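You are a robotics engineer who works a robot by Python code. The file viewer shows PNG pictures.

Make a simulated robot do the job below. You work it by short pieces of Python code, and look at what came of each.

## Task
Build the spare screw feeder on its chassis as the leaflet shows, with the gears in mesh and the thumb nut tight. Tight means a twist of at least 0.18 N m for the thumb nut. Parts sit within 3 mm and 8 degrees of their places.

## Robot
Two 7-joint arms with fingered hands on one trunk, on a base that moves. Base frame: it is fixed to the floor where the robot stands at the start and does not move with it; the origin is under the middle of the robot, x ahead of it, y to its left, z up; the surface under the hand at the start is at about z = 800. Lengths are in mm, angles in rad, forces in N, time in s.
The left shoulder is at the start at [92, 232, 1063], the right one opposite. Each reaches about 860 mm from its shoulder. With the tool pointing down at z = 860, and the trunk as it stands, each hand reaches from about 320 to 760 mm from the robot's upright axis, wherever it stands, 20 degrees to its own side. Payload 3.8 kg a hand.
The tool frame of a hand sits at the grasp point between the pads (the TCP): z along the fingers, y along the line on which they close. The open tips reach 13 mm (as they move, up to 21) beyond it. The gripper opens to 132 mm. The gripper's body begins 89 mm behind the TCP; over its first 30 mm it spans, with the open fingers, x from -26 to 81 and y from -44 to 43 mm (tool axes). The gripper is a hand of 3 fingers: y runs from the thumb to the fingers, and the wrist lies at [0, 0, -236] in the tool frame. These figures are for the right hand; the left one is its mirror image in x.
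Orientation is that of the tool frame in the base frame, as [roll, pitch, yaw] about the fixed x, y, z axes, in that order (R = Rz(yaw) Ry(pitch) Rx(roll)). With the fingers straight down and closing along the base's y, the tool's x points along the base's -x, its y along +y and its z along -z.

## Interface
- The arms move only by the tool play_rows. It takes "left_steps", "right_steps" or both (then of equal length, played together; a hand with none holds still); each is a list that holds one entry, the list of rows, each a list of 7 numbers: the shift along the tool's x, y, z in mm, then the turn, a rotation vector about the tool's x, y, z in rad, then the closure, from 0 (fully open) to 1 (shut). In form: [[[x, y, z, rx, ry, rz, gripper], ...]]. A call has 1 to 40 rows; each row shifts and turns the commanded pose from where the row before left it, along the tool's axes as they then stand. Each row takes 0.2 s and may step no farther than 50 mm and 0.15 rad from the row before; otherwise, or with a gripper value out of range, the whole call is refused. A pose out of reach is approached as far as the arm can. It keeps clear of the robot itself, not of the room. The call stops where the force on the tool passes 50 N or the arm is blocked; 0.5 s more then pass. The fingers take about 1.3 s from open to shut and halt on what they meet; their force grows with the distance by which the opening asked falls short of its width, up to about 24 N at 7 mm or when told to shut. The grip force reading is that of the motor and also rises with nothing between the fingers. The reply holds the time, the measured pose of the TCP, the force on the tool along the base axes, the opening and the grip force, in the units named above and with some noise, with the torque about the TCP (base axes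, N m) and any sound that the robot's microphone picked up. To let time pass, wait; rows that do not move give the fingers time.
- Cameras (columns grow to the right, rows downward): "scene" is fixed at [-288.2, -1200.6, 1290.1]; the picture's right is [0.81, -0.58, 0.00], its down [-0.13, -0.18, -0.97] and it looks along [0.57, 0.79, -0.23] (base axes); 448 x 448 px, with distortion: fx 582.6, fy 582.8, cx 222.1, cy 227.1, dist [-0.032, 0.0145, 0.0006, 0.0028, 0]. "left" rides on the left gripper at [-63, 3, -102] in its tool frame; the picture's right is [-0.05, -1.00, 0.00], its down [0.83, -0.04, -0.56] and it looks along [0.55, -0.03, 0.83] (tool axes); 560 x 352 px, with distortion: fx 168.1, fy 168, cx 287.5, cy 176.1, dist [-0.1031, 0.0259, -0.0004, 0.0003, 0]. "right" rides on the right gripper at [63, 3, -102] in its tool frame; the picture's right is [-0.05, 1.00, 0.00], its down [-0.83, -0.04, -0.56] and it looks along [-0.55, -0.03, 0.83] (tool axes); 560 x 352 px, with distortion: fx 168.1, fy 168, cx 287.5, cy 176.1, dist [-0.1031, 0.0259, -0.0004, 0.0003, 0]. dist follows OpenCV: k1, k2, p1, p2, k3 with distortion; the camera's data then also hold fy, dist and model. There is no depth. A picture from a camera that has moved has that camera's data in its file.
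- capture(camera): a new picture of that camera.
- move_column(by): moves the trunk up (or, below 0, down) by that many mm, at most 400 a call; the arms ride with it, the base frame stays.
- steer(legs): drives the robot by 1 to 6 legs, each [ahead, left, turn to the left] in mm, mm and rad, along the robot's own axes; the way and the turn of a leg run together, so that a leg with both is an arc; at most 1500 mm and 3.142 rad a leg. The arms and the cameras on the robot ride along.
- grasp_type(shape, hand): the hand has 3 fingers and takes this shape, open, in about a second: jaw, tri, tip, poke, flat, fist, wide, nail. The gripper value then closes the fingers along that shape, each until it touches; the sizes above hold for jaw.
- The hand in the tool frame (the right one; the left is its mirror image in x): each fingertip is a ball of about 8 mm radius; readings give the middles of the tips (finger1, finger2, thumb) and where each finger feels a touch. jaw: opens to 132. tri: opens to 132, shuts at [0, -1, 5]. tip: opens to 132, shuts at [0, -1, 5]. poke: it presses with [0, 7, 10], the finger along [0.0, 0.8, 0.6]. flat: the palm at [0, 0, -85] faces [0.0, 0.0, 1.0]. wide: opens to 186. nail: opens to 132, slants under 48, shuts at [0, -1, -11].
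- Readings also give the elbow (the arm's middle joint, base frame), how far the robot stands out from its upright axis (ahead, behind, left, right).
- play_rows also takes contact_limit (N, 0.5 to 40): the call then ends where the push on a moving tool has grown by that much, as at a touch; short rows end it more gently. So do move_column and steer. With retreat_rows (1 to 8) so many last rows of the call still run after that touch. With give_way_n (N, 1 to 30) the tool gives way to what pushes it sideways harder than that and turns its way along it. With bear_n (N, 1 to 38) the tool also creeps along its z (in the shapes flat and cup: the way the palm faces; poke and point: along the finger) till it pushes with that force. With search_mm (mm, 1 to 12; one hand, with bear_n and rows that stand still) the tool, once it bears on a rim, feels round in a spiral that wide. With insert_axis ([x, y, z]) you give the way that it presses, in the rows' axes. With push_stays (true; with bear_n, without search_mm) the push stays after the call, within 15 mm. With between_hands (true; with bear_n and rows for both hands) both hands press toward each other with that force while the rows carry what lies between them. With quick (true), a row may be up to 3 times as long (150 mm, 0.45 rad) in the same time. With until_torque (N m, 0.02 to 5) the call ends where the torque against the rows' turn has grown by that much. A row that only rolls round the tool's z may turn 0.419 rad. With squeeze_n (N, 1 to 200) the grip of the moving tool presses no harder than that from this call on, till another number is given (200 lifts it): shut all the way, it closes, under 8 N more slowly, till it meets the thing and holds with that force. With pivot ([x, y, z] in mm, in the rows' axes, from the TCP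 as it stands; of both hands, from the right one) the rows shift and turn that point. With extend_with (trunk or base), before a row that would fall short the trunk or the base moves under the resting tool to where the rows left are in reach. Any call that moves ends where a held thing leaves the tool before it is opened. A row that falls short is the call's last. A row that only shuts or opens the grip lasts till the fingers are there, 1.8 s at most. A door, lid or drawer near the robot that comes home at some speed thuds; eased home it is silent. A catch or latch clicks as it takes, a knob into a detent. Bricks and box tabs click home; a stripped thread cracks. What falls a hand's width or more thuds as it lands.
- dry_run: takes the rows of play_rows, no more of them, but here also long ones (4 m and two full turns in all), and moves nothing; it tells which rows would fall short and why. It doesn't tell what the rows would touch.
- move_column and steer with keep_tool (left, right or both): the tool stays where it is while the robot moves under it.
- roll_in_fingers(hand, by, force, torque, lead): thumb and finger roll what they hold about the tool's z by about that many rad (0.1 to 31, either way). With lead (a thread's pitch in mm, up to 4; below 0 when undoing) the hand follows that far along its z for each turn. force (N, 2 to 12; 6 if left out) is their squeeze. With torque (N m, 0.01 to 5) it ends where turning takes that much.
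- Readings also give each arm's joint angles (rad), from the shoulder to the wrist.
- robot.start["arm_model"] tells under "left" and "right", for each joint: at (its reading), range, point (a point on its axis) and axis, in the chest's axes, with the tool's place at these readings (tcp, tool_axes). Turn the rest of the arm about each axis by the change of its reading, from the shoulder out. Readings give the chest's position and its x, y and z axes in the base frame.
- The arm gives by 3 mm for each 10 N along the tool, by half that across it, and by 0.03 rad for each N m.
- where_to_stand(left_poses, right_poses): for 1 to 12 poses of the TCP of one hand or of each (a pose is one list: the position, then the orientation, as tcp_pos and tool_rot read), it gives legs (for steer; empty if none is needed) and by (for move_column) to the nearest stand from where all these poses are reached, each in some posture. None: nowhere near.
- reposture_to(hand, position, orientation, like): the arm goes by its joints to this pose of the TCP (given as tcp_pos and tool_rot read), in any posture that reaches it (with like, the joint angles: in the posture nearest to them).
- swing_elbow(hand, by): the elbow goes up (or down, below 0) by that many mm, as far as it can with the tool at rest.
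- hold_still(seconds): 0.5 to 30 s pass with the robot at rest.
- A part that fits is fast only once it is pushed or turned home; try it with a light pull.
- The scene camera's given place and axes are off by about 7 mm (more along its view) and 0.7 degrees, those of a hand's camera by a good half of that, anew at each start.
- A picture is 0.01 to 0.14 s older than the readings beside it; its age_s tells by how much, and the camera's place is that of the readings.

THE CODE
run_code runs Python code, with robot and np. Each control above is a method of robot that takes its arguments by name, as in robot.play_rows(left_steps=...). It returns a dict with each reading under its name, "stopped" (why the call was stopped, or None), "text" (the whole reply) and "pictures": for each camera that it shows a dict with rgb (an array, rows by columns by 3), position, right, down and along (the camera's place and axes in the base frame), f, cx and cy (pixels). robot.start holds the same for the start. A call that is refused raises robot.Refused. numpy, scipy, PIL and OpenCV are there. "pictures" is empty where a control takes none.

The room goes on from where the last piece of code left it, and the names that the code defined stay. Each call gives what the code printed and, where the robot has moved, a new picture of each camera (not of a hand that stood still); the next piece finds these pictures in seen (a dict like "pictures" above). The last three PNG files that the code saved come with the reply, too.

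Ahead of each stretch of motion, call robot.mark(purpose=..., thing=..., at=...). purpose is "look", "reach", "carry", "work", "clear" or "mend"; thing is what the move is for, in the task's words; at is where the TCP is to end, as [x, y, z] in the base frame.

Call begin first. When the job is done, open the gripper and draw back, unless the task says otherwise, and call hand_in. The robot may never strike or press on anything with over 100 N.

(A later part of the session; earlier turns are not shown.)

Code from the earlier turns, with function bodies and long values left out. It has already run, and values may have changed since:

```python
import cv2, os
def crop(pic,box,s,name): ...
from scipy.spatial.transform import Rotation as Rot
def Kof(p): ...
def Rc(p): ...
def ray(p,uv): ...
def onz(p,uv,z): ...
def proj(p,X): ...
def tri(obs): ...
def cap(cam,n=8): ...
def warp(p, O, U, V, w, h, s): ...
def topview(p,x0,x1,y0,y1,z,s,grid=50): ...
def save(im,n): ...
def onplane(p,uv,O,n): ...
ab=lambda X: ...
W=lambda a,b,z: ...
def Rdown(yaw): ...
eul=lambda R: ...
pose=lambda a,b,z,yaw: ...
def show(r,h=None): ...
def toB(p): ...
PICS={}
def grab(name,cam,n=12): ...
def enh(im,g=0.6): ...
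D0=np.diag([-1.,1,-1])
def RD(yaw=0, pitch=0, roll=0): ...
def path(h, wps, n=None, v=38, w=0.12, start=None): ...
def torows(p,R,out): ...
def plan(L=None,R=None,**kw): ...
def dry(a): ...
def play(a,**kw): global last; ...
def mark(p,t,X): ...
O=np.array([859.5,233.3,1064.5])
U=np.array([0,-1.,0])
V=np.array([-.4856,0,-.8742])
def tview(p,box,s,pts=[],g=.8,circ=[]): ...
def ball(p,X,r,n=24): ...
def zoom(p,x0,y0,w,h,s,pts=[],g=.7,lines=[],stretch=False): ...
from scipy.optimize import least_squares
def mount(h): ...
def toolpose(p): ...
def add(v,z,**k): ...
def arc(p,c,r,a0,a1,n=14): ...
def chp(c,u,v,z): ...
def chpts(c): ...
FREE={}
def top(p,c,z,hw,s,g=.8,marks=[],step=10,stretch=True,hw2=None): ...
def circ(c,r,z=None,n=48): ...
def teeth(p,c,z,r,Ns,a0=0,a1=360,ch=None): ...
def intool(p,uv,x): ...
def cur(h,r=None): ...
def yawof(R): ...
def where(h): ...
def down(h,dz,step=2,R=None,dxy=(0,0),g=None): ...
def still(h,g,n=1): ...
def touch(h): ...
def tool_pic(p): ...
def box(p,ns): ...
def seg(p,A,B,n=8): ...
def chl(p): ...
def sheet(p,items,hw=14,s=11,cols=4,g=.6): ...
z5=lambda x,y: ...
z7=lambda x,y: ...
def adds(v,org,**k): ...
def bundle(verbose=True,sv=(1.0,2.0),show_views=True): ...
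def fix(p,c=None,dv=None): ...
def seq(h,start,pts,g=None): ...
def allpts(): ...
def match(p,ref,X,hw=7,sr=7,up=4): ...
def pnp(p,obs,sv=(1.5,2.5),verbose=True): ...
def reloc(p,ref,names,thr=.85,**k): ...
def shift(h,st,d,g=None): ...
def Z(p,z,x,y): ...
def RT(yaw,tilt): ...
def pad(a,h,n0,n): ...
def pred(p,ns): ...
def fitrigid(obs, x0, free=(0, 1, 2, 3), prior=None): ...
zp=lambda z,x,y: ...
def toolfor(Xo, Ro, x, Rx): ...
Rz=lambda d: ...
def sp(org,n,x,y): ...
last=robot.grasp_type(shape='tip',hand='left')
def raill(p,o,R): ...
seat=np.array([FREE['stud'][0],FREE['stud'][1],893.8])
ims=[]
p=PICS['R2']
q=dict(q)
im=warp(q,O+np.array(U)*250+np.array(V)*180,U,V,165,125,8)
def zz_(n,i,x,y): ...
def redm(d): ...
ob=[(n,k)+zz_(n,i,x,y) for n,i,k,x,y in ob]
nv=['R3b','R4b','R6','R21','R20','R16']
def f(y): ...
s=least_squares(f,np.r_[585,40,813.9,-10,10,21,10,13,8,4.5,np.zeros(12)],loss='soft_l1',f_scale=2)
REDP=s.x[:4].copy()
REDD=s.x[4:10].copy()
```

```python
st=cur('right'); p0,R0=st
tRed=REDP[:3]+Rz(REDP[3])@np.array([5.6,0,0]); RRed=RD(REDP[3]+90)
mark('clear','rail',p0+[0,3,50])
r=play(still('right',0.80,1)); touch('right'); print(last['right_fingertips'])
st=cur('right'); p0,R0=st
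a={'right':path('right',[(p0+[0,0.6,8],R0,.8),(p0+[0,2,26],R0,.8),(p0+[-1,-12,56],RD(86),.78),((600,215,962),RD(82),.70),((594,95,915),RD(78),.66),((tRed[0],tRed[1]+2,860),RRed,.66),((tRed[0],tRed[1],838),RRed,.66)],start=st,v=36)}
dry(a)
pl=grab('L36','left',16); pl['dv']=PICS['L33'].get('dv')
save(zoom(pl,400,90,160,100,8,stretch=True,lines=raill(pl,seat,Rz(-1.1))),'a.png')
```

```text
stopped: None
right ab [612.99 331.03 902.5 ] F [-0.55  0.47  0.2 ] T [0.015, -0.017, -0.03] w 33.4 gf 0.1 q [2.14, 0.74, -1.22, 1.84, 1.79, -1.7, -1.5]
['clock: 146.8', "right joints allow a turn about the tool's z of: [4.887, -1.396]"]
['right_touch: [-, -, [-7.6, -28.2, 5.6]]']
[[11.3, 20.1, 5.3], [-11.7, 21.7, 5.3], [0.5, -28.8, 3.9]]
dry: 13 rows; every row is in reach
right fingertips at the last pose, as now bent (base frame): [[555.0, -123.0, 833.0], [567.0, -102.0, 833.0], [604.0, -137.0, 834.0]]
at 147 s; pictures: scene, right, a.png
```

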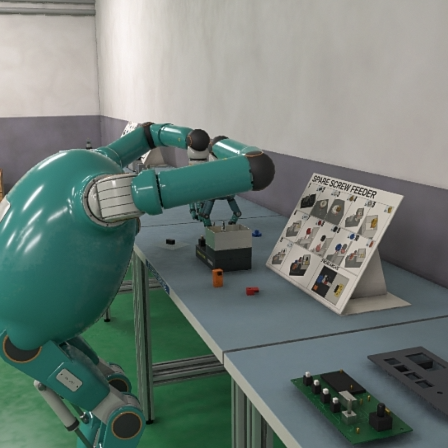

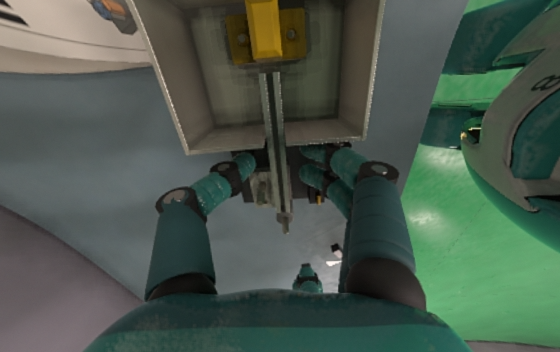

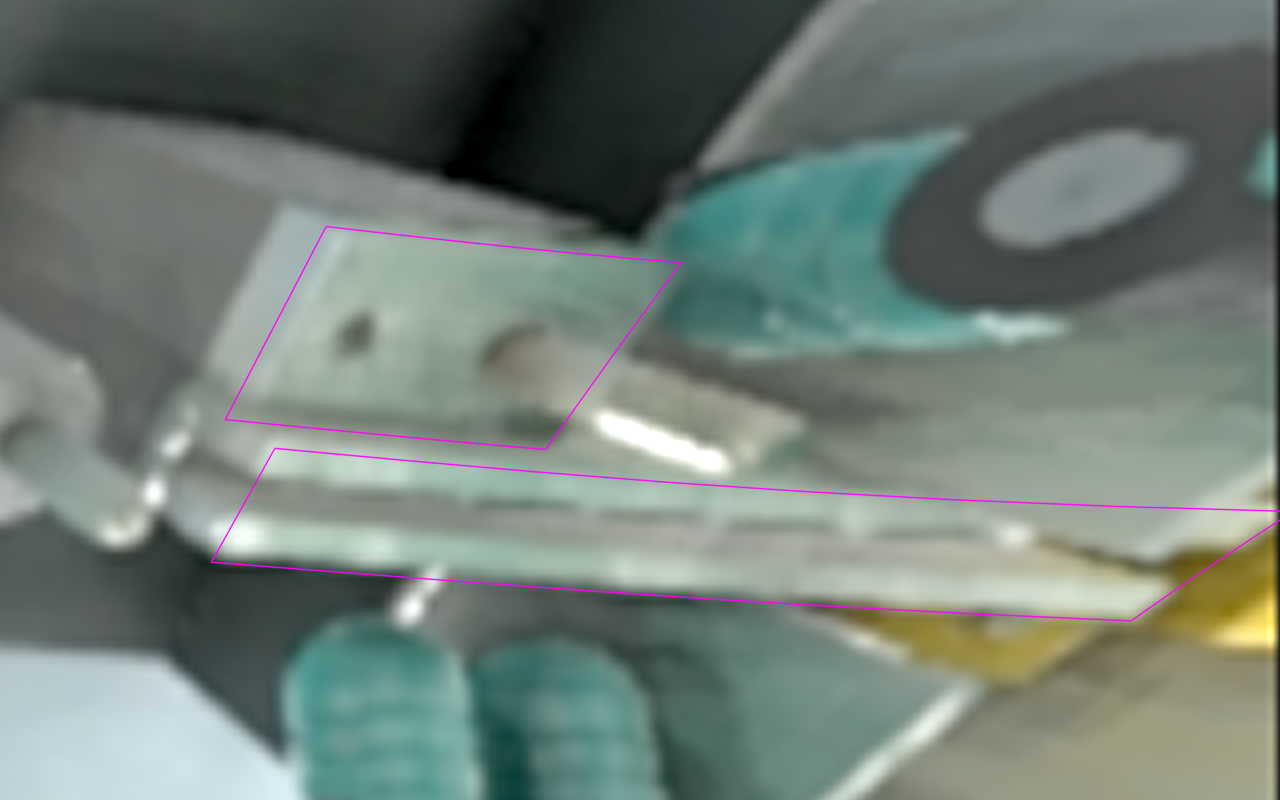

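```python
a={'right':path('right',[(p0+[0,0,8],R0,.8),(p0+[0,2,26],R0,.8),(p0+[-1,-12,56],RD(86),.78),((600,215,962),RD(82),.72),((594,95,915),RD(78),.68),((tRed[0],tRed[1]+2,860),RRed,.68),((tRed[0],tRed[1],838),RRed,.68)],start=st,v=34)}
mark('reach','red block',(tRed[0],tRed[1],816))
r=play(a); where('right')
pr=grab('R35','right',16)
M=redm(REDD); Rr_=Rz(REDP[3])
def redl(p,o,R):
    M=redm(REDD); E=[('bL','bR'),('bR','nR'),('nR','nL'),('nL','bL'),('bL','bLd'),('bR','bRd'),('bRd','sRd'),('bLd','sLd'),('nR','nRd'),('nL','nLd')]
    return [seg(p,o+R@np.array(M[a_]),o+R@np.array(M[b_])) for a_,b_ in E]
c=proj(fix(pr),REDP[:3]+[5,0,-5])[0]; zr=(int(c[0])-50,int(c[1])-40,10); print(zr)
save(zoom(pr,zr[0],zr[1],100,80,10,stretch=True),'a.png')
save(zoom(pr,zr[0],zr[1],100,80,10,stretch=True,lines=redl(pr,REDP[:3],Rr_)),'b.png')
```

```text
stopped: None
right ab [591.48  38.39 838.6 ] F [-0.23 -0.27 -0.2 ] T [-0.045, -0.023, -0.02] w 41.6 gf 0.1 q [1.66, 1.7, -1.11, 2.28, 1.7, -1.44, -1.89]
['clock: 150.4', "right joints allow a turn about the tool's z of: [4.887, -1.047]"]
right tcp [592.92  38.85 839.42] yaw 76.58 z axis [-0.001, -0.001, -1.0] tips [[11.9, 29.1, 3.9], [-12.6, 29.4, 4.9], [-0.2, -30.5, 3.6]]
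(235, 107, 10)
at 150 s; pictures: scene, right, a.png, b.png
```

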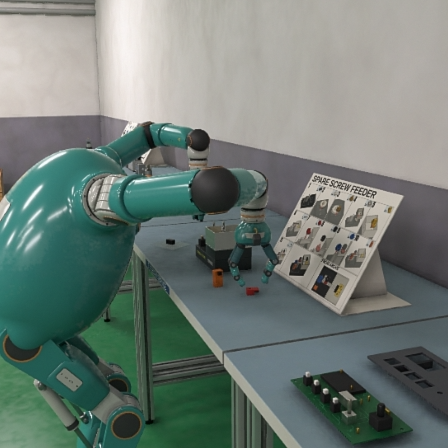

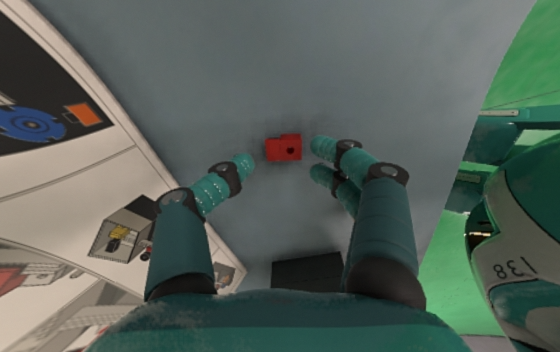

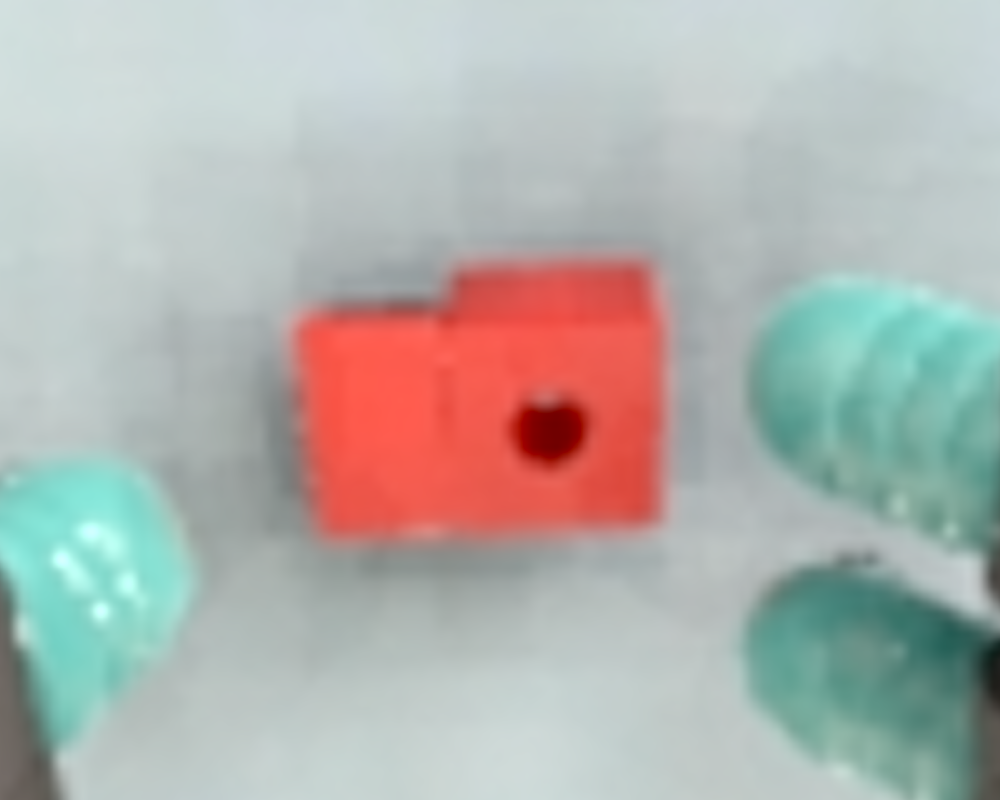

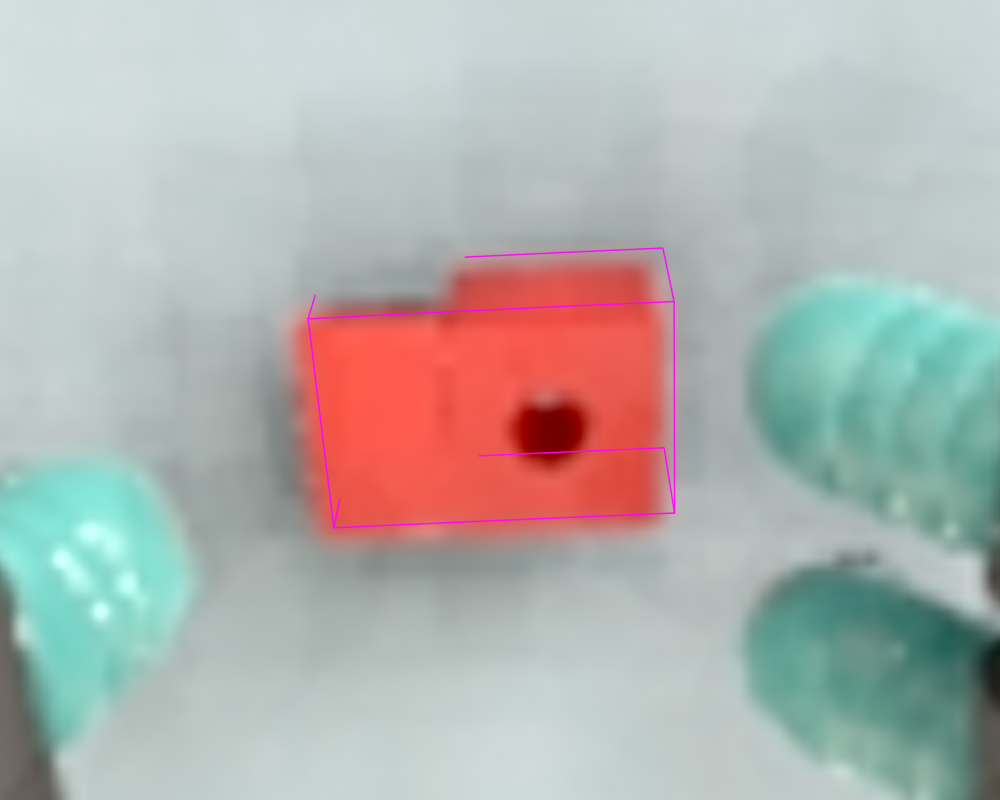

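```python
M=redm(REDD)
pk={'hole':(549,428),'nR':(297,325),'nL':(321,539),'bL':(662,523),'bR':(663,322),'bRd':(650,263),'sRd':(456,269)}
x,Rx=fitrigid([(pr,M[k],zp(zr,*v)) for k,v in pk.items()],REDP,free=(0,1,3))
q=fix(pr); tgt=x[:3]+Rx@np.array([5.6,0,0]); d=tgt-q['tp']; print(d, x[3]+90-yawof(q['tR']))
st=(q['tp'],q['tR']); Rg=RD(x[3]+90)
pts=[((tgt[0],tgt[1],z_),Rg) for z_ in (832,824,820)]
r=play(seq('right',st,pts)); 
st=cur('right'); print(st[0])
pr=grab('R36','right',16)
c=proj(fix(pr),x[:3]+[5,0,-5])[0]; zr=(int(c[0])-50,int(c[1])-40,10); print(zr)
save(zoom(pr,zr[0],zr[1],100,80,10,stretch=True),'a.png')
tp=tool_pic(pr)
save(top(tp,(0,0),-6,32,12,marks=[[(0,0)],[(-12,21)],[(12,21)],[(0,-22)]]),'b.png')
```

```text
pose [586.69  40.72 813.51 -14.55   0.     0.  ] +- [0.13 0.14 0.5 ] res [[0.3, 0.1], [0.1, 0.4], [-0.1, -0.3], [-0.2, 0.4], [-0.1, -0.5], [0.2, -0.0], [-0.1, -0.0]]
[ -0.81   0.46 -25.91] -1.1332722349970794
stopped: None
right ab [591.1   40.46 819.  ] F [-0.12  0.07  0.2 ] T [-0.025, 0.014, 0.03] w 41.6 gf 0.1 q [1.62, 1.68, -1.13, 2.29, 1.65, -1.4, -1.86]
['clock: 151.4', "right joints allow a turn about the tool's z of: [4.712, -1.047]"]
[589.99  39.78 819.94]
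(230, 119, 10)
at 151 s; pictures: scene, right, a.png, b.png
```

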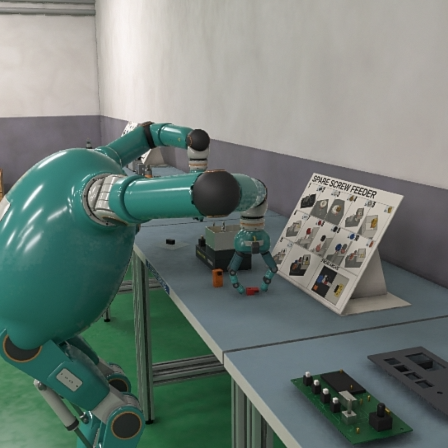

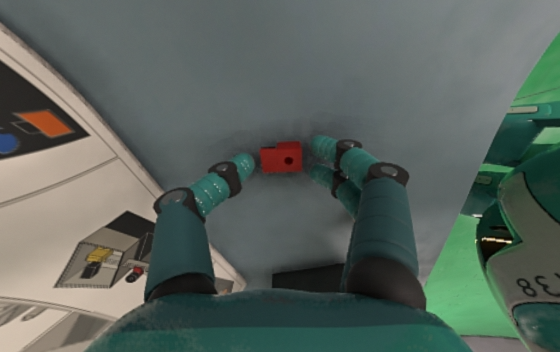

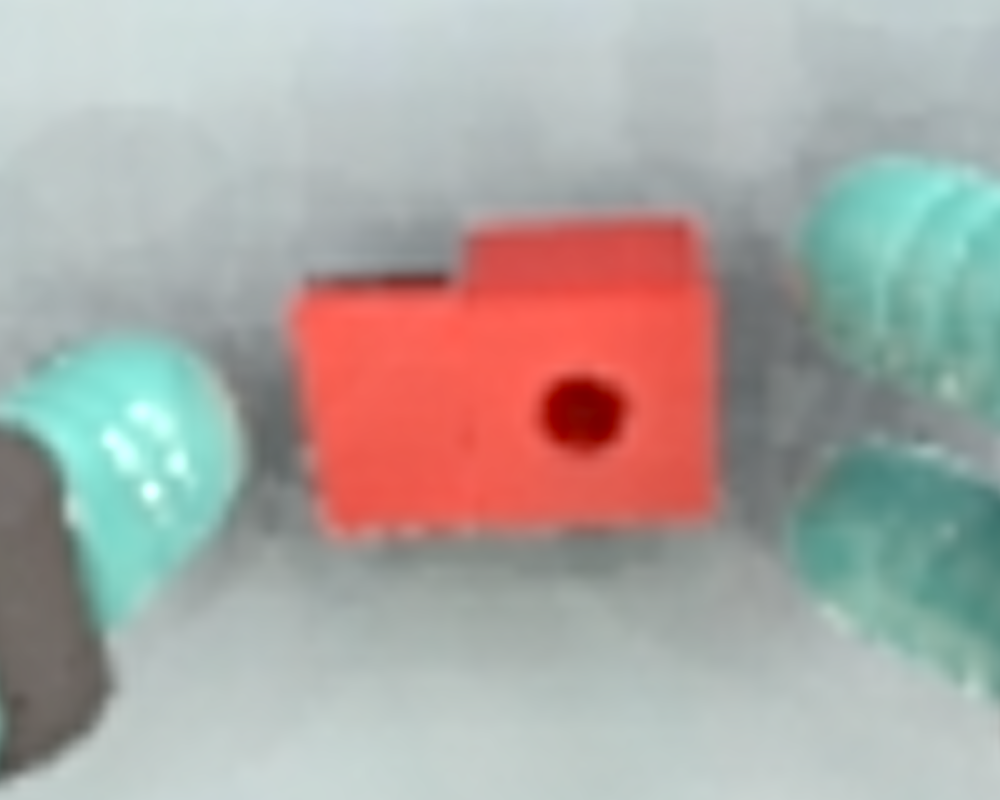

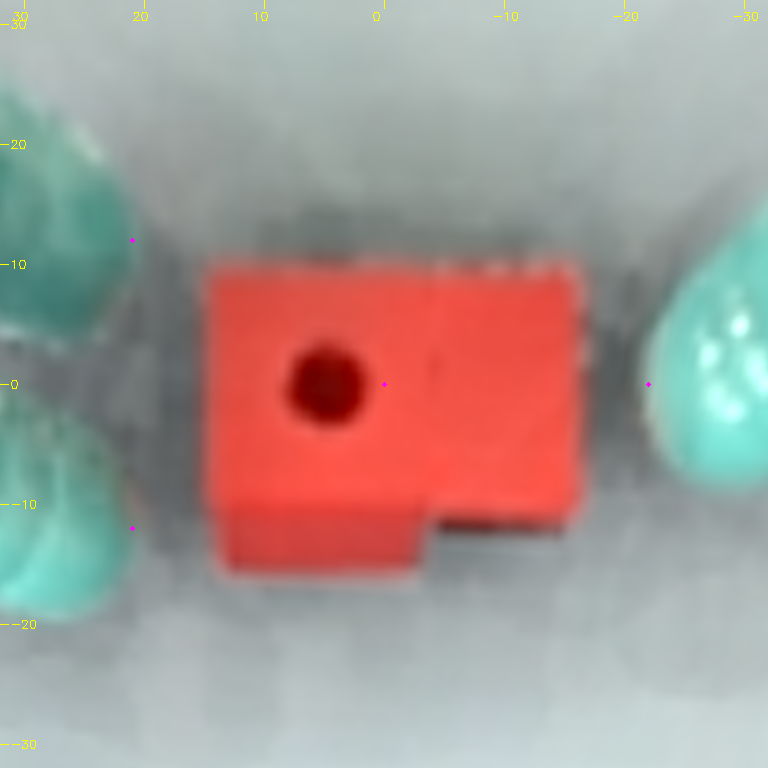

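```python
a={'right':[[0,0,1.5,0,0,0,.68]]*5+[[0,0,-0.6,0,0,0,.68]]}
r=play(a,contact_limit=2.5,retreat_rows=1); touch('right')
r=play(still('right',1.0,1),squeeze_n=13); touch('right'); print(last['right_fingertips'])
pr=grab('R37','right',16); tp=tool_pic(pr)
save(top(tp,(0,0),-2,32,12,marks=[[(0,0)]]),'b.png')
save(zoom(pr,zr[0],zr[1],100,80,10,stretch=True),'a.png')
```

```text
stopped: stopped in row 6 (right hand): the force on the tool changed by as much as was asked; the commanded pose now lies on the row's line, as far along as the tool got
right ab [590.27  38.25 814.  ] F [0.17 0.88 0.  ] T [0.043, 0.033, 0.01] w 41.4 gf 0.1 q [1.61, 1.68, -1.14, 2.29, 1.64, -1.4, -1.86]
['clock: 153.0', "right joints allow a turn about the tool's z of: [4.712, -1.047]", "stopped in row 6 (right hand): the force on the tool changed by as much as was asked; the commanded pose now lies on the row's line, as far along as the tool got"]
['right_touch: [[11.5, 29.4, 15.7], -, -]']
stopped: None
right ab [590.3   38.16 813.8 ] F [ 0.12 -0.07 -0.3 ] T [-0.01, -0.003, 0.02] w 18.3 gf 0.1 q [1.61, 1.68, -1.14, 2.29, 1.64, -1.39, -1.86]
['clock: 154.5', "right joints allow a turn about the tool's z of: [4.712, -1.047]"]
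[]
[[12.4, 11.7, 3.1], [-12.0, 12.6, 2.8], [-0.4, -9.6, -0.1]]
at 154 s; pictures: scene, right, b.png, a.png
```

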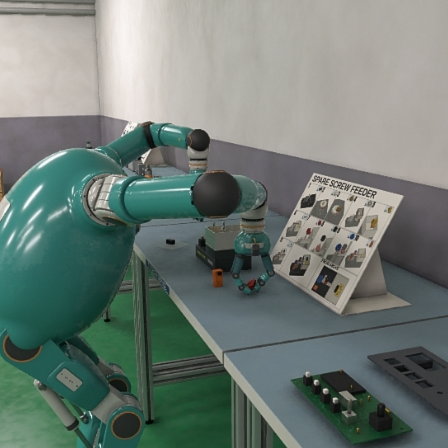

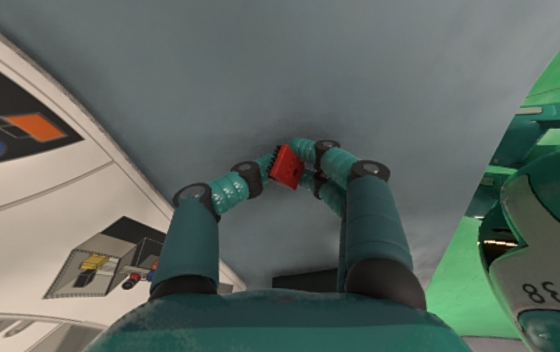

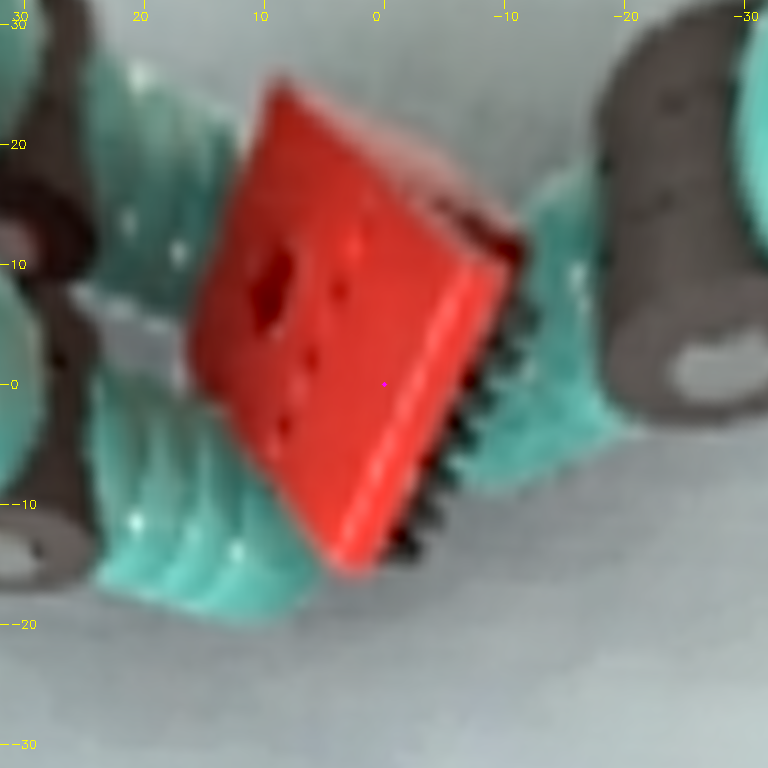

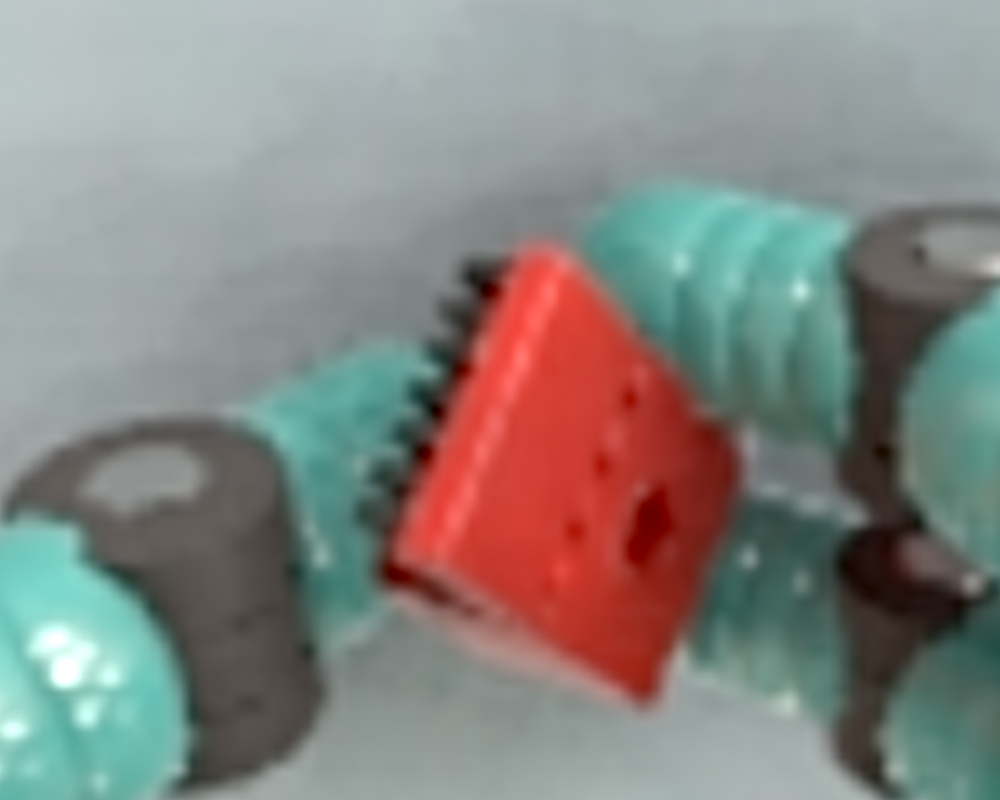

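```python
def fit6(obs,o0,R0,prior=None):
    cams=[fix(o[0]) for o in obs]
    def f(y):
        R=Rot.from_rotvec(y[3:]).as_matrix()@R0
        r=np.concatenate([proj(c,y[:3]+R@np.array(o[1],float))[0]-o[2] for c,o in zip(cams,obs)])/.35
        return r
    s=least_squares(f,np.r_[o0,0,0,0],loss='soft_l1',f_scale=2); R=Rot.from_rotvec(s.x[3:]).as_matrix()@R0
    print('o',s.x[:3],'x',R[:,0].round(3).tolist(),'y',R[:,1].round(3).tolist(),'z',R[:,2].round(3).tolist(),'res',(s.fun.reshape(-1,2)*.35).round(1).tolist()); return s.x[:3],R
REDD[5]=3.0; M=redm(REDD)
pk={'hole':(648,527),'nR':(563,255),'nL':(428,570),'bL':(650,712),'bR':(742,450),'nLd':(392,560),'nRd':(525,243)}
R0_=Rz(-90-20)@Rot.from_euler('y',-1.0).as_matrix()
o,Ro=fit6([(tp,M[k],zp(zr,*v)) for k,v in pk.items()],[5,5,10],R0_)
for k in M: print(k,(o+Ro@np.array(M[k])).round(1))
save(zoom(pr,zr[0],zr[1],100,80,10,stretch=True,lines=redl(tp,o,Ro)),'a.png')
ps=grab('S10','scene',24); save(zoom(ps,225,262,56,44,18,stretch=True),'b.png')
r=robot.capture(camera='right'); print(r['text'][:1500])
```

```text
o [-1.32  9.   13.03] x [-0.754, -0.386, 0.532] y [0.656, -0.397, 0.642] z [-0.037, 0.833, 0.552] res [[-0.2, 0.7], [0.1, -0.3], [0.5, 0.2], [-0.2, -0.5], [0.4, 0.1], [-0.2, -0.1], [-0.4, 0.1]]
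hole [-1.3  9.  13. ]
bL [12.3  8.7 14.4]
bR [-0.7 16.6  1.7]
nL [-10.7  -3.1  30.6]
nR [-23.7   4.8  17.9]
bLd [12.8 -2.4  7. ]
bRd [-0.2  5.4 -5.7]
sLd [-0.6 -9.3 16.4]
sRd [-13.6  -1.4   3.7]
nLd [-10.6  -5.6  28.9]
nRd [-23.6   2.3  16.2]
taken
at 154 s; pictures: a.png, b.png
```

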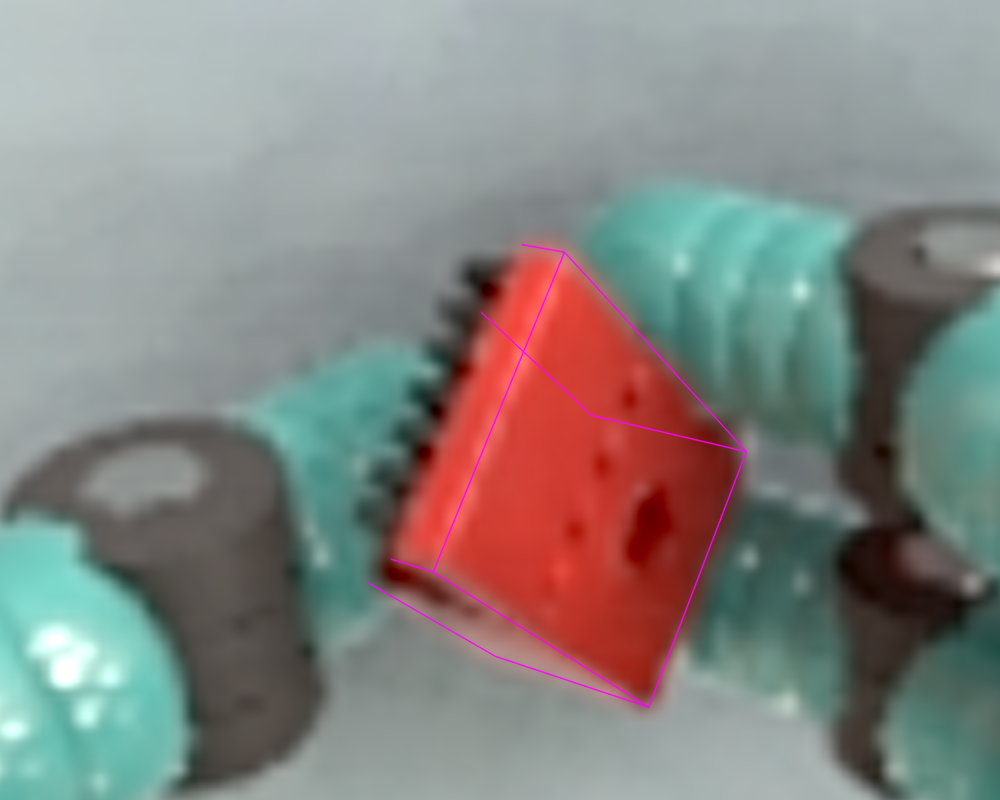

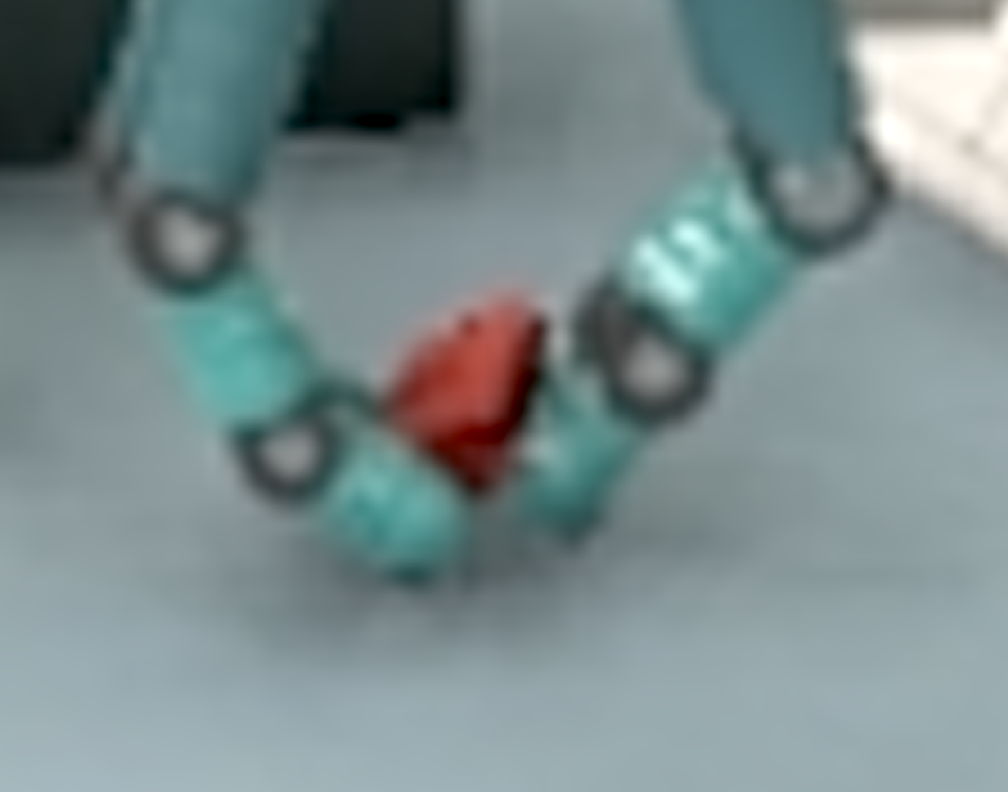

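```python
st=cur('right'); mark('mend','red block',st[0]+[0,0,1])
a={'right':[[0,0,-0.6,0,0,0,.94],[0,-0.5,-0.3,0,0,0,.905],[0,-0.5,0,0,0,0,.87],[0,-0.5,0,0,0,0,.835]]}
r=play(a); touch('right'); print(last['right_fingertips'])
pr=grab('R38','right',16); tp=tool_pic(pr)
save(zoom(pr,zr[0],zr[1],100,80,10,stretch=True),'a.png')
ps=grab('S10','scene',24); save(zoom(ps,225,262,56,44,18,stretch=True),'b.png')
```

```text
stopped: None
right ab [592.19  40.66 814.4 ] F [ 0.93 -0.36  1.2 ] T [-0.005, 0.019, -0.02] w 21.4 gf 0.0 q [1.61, 1.68, -1.13, 2.29, 1.64, -1.4, -1.86]
['clock: 156.0', "right joints allow a turn about the tool's z of: [4.712, -1.047]"]
[]
[[11.6, 19.5, 4.8], [-11.6, 18.7, 5.0], [-0.1, -19.8, 3.8]]
at 156 s; pictures: scene, right, a.png, b.png
```

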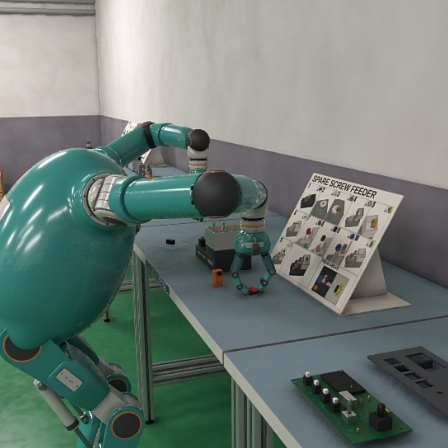

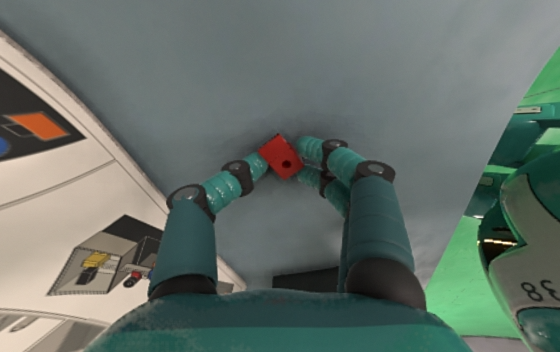

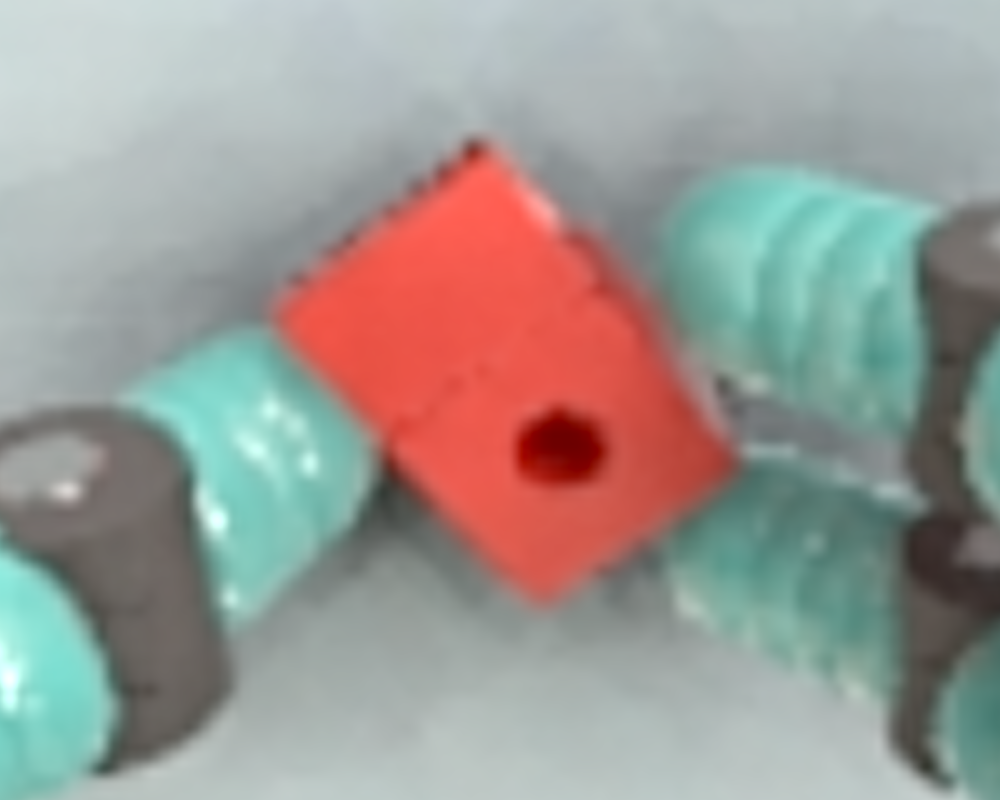

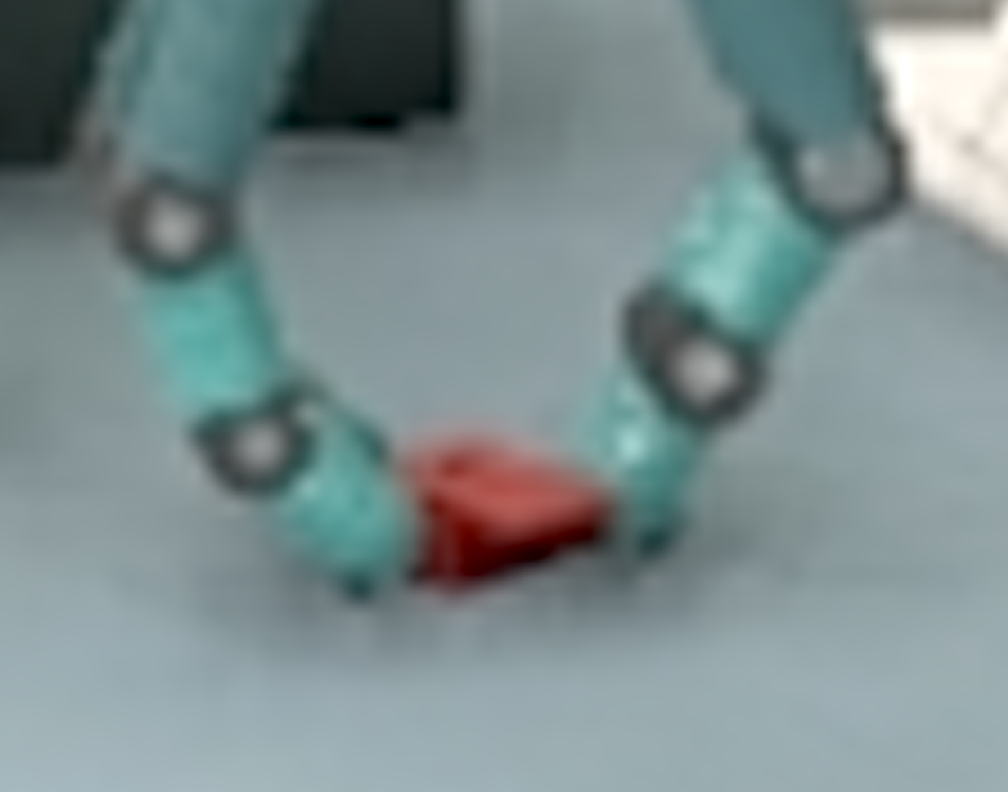

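```python
M=redm(REDD)
pk={'hole':(561,447),'nR':(490,143),'nL':(272,314),'bL':(542,607),'bR':(742,465)}
o,Ro=fit6([(tp,M[k],zp(zr,*v)) for k,v in pk.items()],[0,0,5],Rz(-140))
a={'right':[[0,0,-0.3,0,0,0,g_] for g_ in (.80,.765,.73,.69)]}
r=play(a); touch('right'); print(last['right_fingertips'])
pr=grab('R39','right',16); tp=tool_pic(pr)
save(zoom(pr,zr[0],zr[1],100,80,10,stretch=True),'a.png')
ps=grab('S10','scene',24); save(zoom(ps,225,262,56,44,18,stretch=True),'b.png')
```

```text
o [ 0.36  3.27 -1.9 ] x [-0.817, -0.571, -0.081] y [0.565, -0.821, 0.085] z [-0.115, 0.024, 0.993] res [[0.2, 0.1], [-0.2, 0.1], [0.2, -0.0], [-0.5, 0.0], [0.2, -0.1]]
stopped: None
right ab [592.26  38.92 816.6 ] F [ 0.04 -0.51  0.1 ] T [-0.003, 0.01, -0.03] w 39.8 gf 0.0 q [1.61, 1.68, -1.13, 2.28, 1.65, -1.4, -1.87]
['clock: 157.8', "right joints allow a turn about the tool's z of: [4.712, -1.047]"]
[]
[[12.2, 27.7, 5.0], [-12.3, 28.2, 4.3], [0.4, -29.3, 3.8]]
at 158 s; pictures: scene, right, a.png, b.png
```

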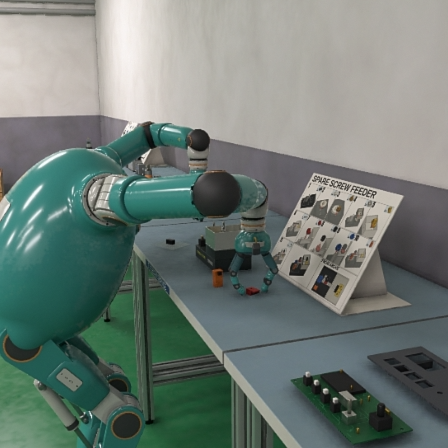

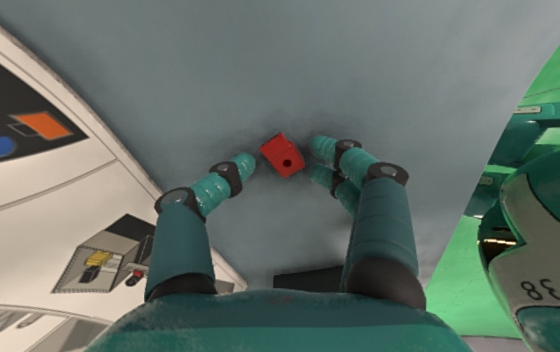

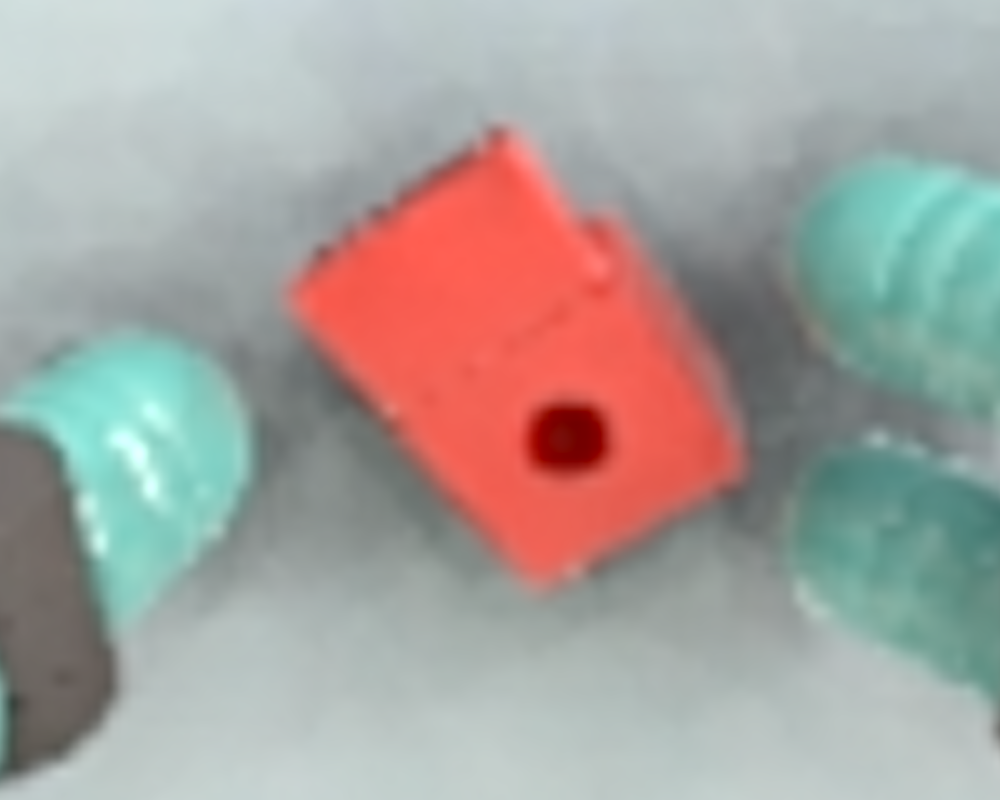

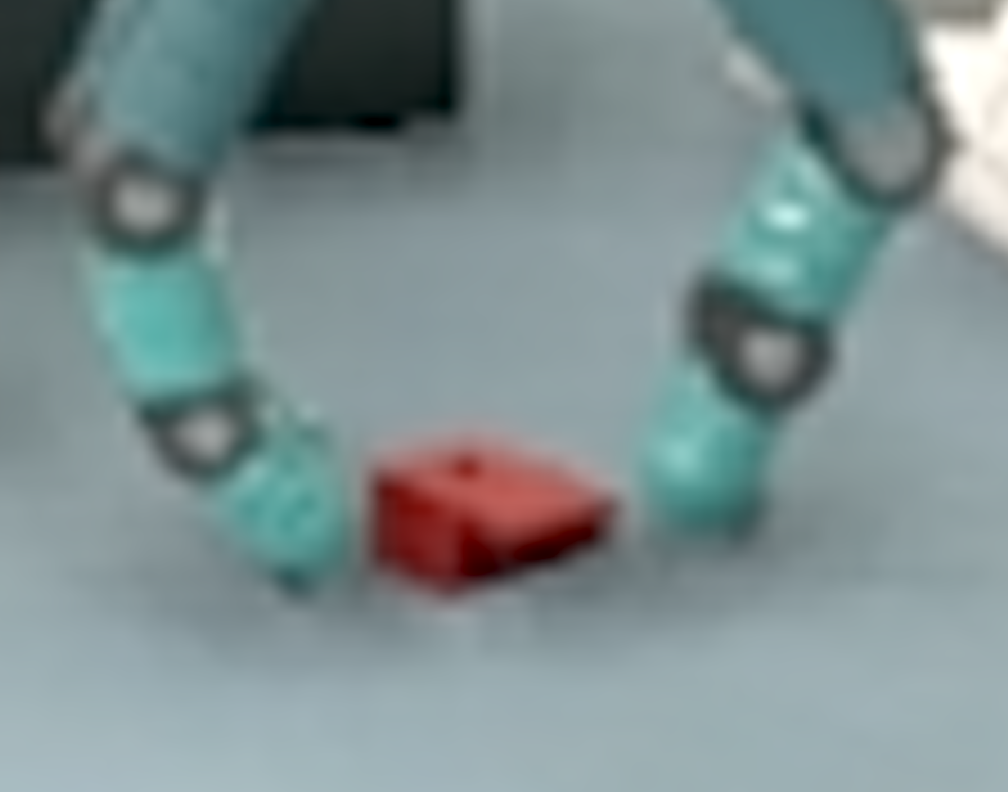

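```python
pk={'hole':(567,437),'nR':(507,127),'nL':(286,299),'bL':(540,594),'bR':(746,468),'sRd':(612,209)}
x,Rx=fitrigid([(tp,M[k],zp(zr,*v)) for k,v in pk.items()],[0,3,-3,-145],free=(0,1,2,3))
q=fix(pr); T=q['tR']@D0; Xb=q['tp']+T@x[:3]; yb=yawof(q['tR'])+x[3]; print(Xb,yb,q['tp'],q['tR'][:,2])
save(zoom(pr,zr[0],zr[1],100,80,10,stretch=True,lines=redl(tp,x[:3],Rx)),'a.png')
print(RD(0,0,5)[:,2], RD(0,0,5)[:,1])
```

```text
pose [  -1.      3.83   -0.64 -147.76    0.      0.  ] +- [0.55 0.15 1.06 0.46] res [[0.3, 0.3], [0.1, 1.1], [-0.6, -0.3], [-0.4, -0.4], [0.6, -0.5], [0.1, 0.1]]
[589.2   38.55 816.12] -72.27666067491427 [593.16  38.56 816.76] [ 0. -0. -1.]
[ 0.    0.09 -1.  ] [0.   1.   0.09]
at 158 s; pictures: a.png
```

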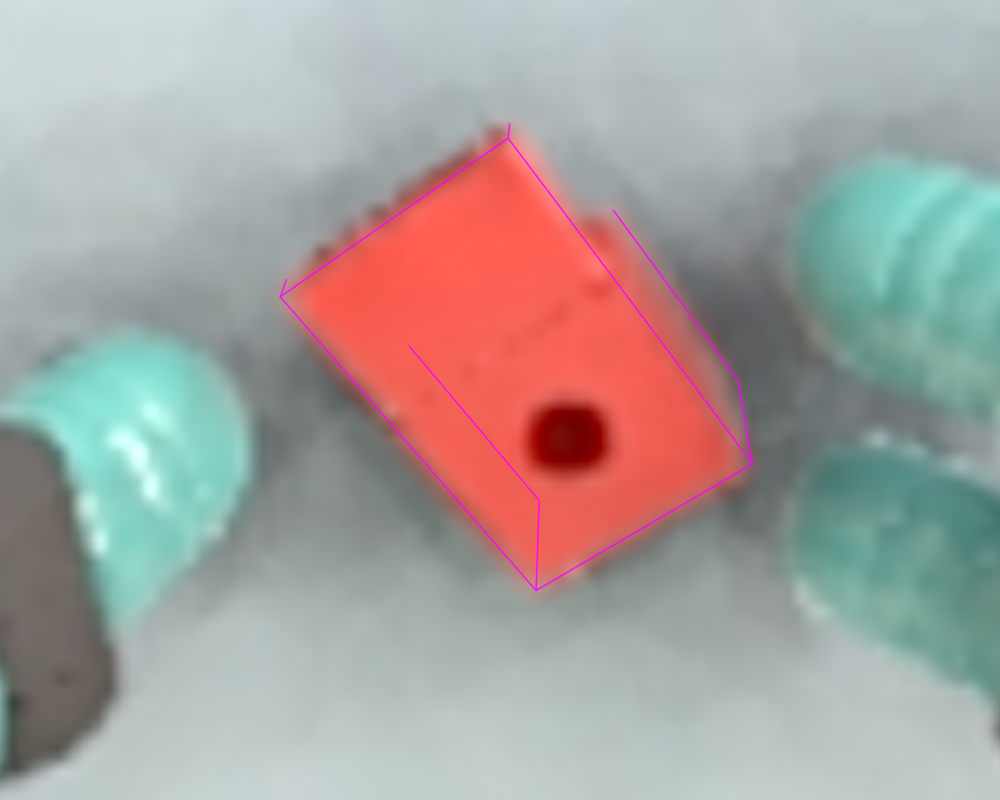

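```python
x,Rx=fitrigid([(tp,M[k],zp(zr,*v)) for k,v in pk.items()],[0,3,-3.0,-147],free=(0,1,3))
Xb=q['tp']+T@x[:3]; yb=yawof(q['tR'])+x[3]
Rg=Rz(yb+180)@RD(0,0,1.5); tg=np.r_[Xb[:2],q['tp'][2]+0.2]+Rz(yb+180)@np.array([0.3,0.5,0])
st=(q['tp'],q['tR'])
a={'right':path('right',[(tg,Rg,.73)],start=st)}
mark('mend','red block',tg)
dry(a); r=play(a); touch('right'); where('right')
pr=grab('R40','right',16); tp=tool_pic(pr)
save(zoom(pr,zr[0],zr[1],100,80,10,stretch=True),'a.png')
f_=np.array(last['right_fingertips'])
save(top(tp,(0,0),-3,32,12,marks=[[(0,0)]]+[circ((-t[0],t[1],0),8) for t in f_]),'b.png')
```

```text
pose [   0.15    3.73   -3.   -147.65    0.      0.  ] +- [0.16 0.13 0.46] res [[0.2, 0.1], [0.1, 1.6], [-0.1, -0.1], [-0.4, -0.9], [0.2, -0.8], [-0.1, 0.3]]
dry: 6 rows; every row is in reach
right fingertips at the last pose, as now bent (base frame): [[549.0, -133.0, 813.0], [548.0, -109.0, 813.0], [605.0, -119.0, 812.0]]
stopped: None
right ab [588.44  39.61 818.  ] F [ 0.25 -0.14  0.6 ] T [0.0, 0.0, 0.0] w 36.1 gf 0.1 q [1.59, 1.67, -1.1, 2.28, 1.66, -1.42, -2.43]
['clock: 159.4', "right joints allow a turn about the tool's z of: [5.411, -0.524]"]
[]
right tcp [587.71  39.96 817.29] yaw 107.63 z axis [-0.0218, -0.0014, -0.9998] tips [[11.8, 25.8, 5.2], [-12.3, 25.4, 4.7], [-0.4, -27.9, 4.1]]
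at 159 s; pictures: scene, right, a.png, b.png
```

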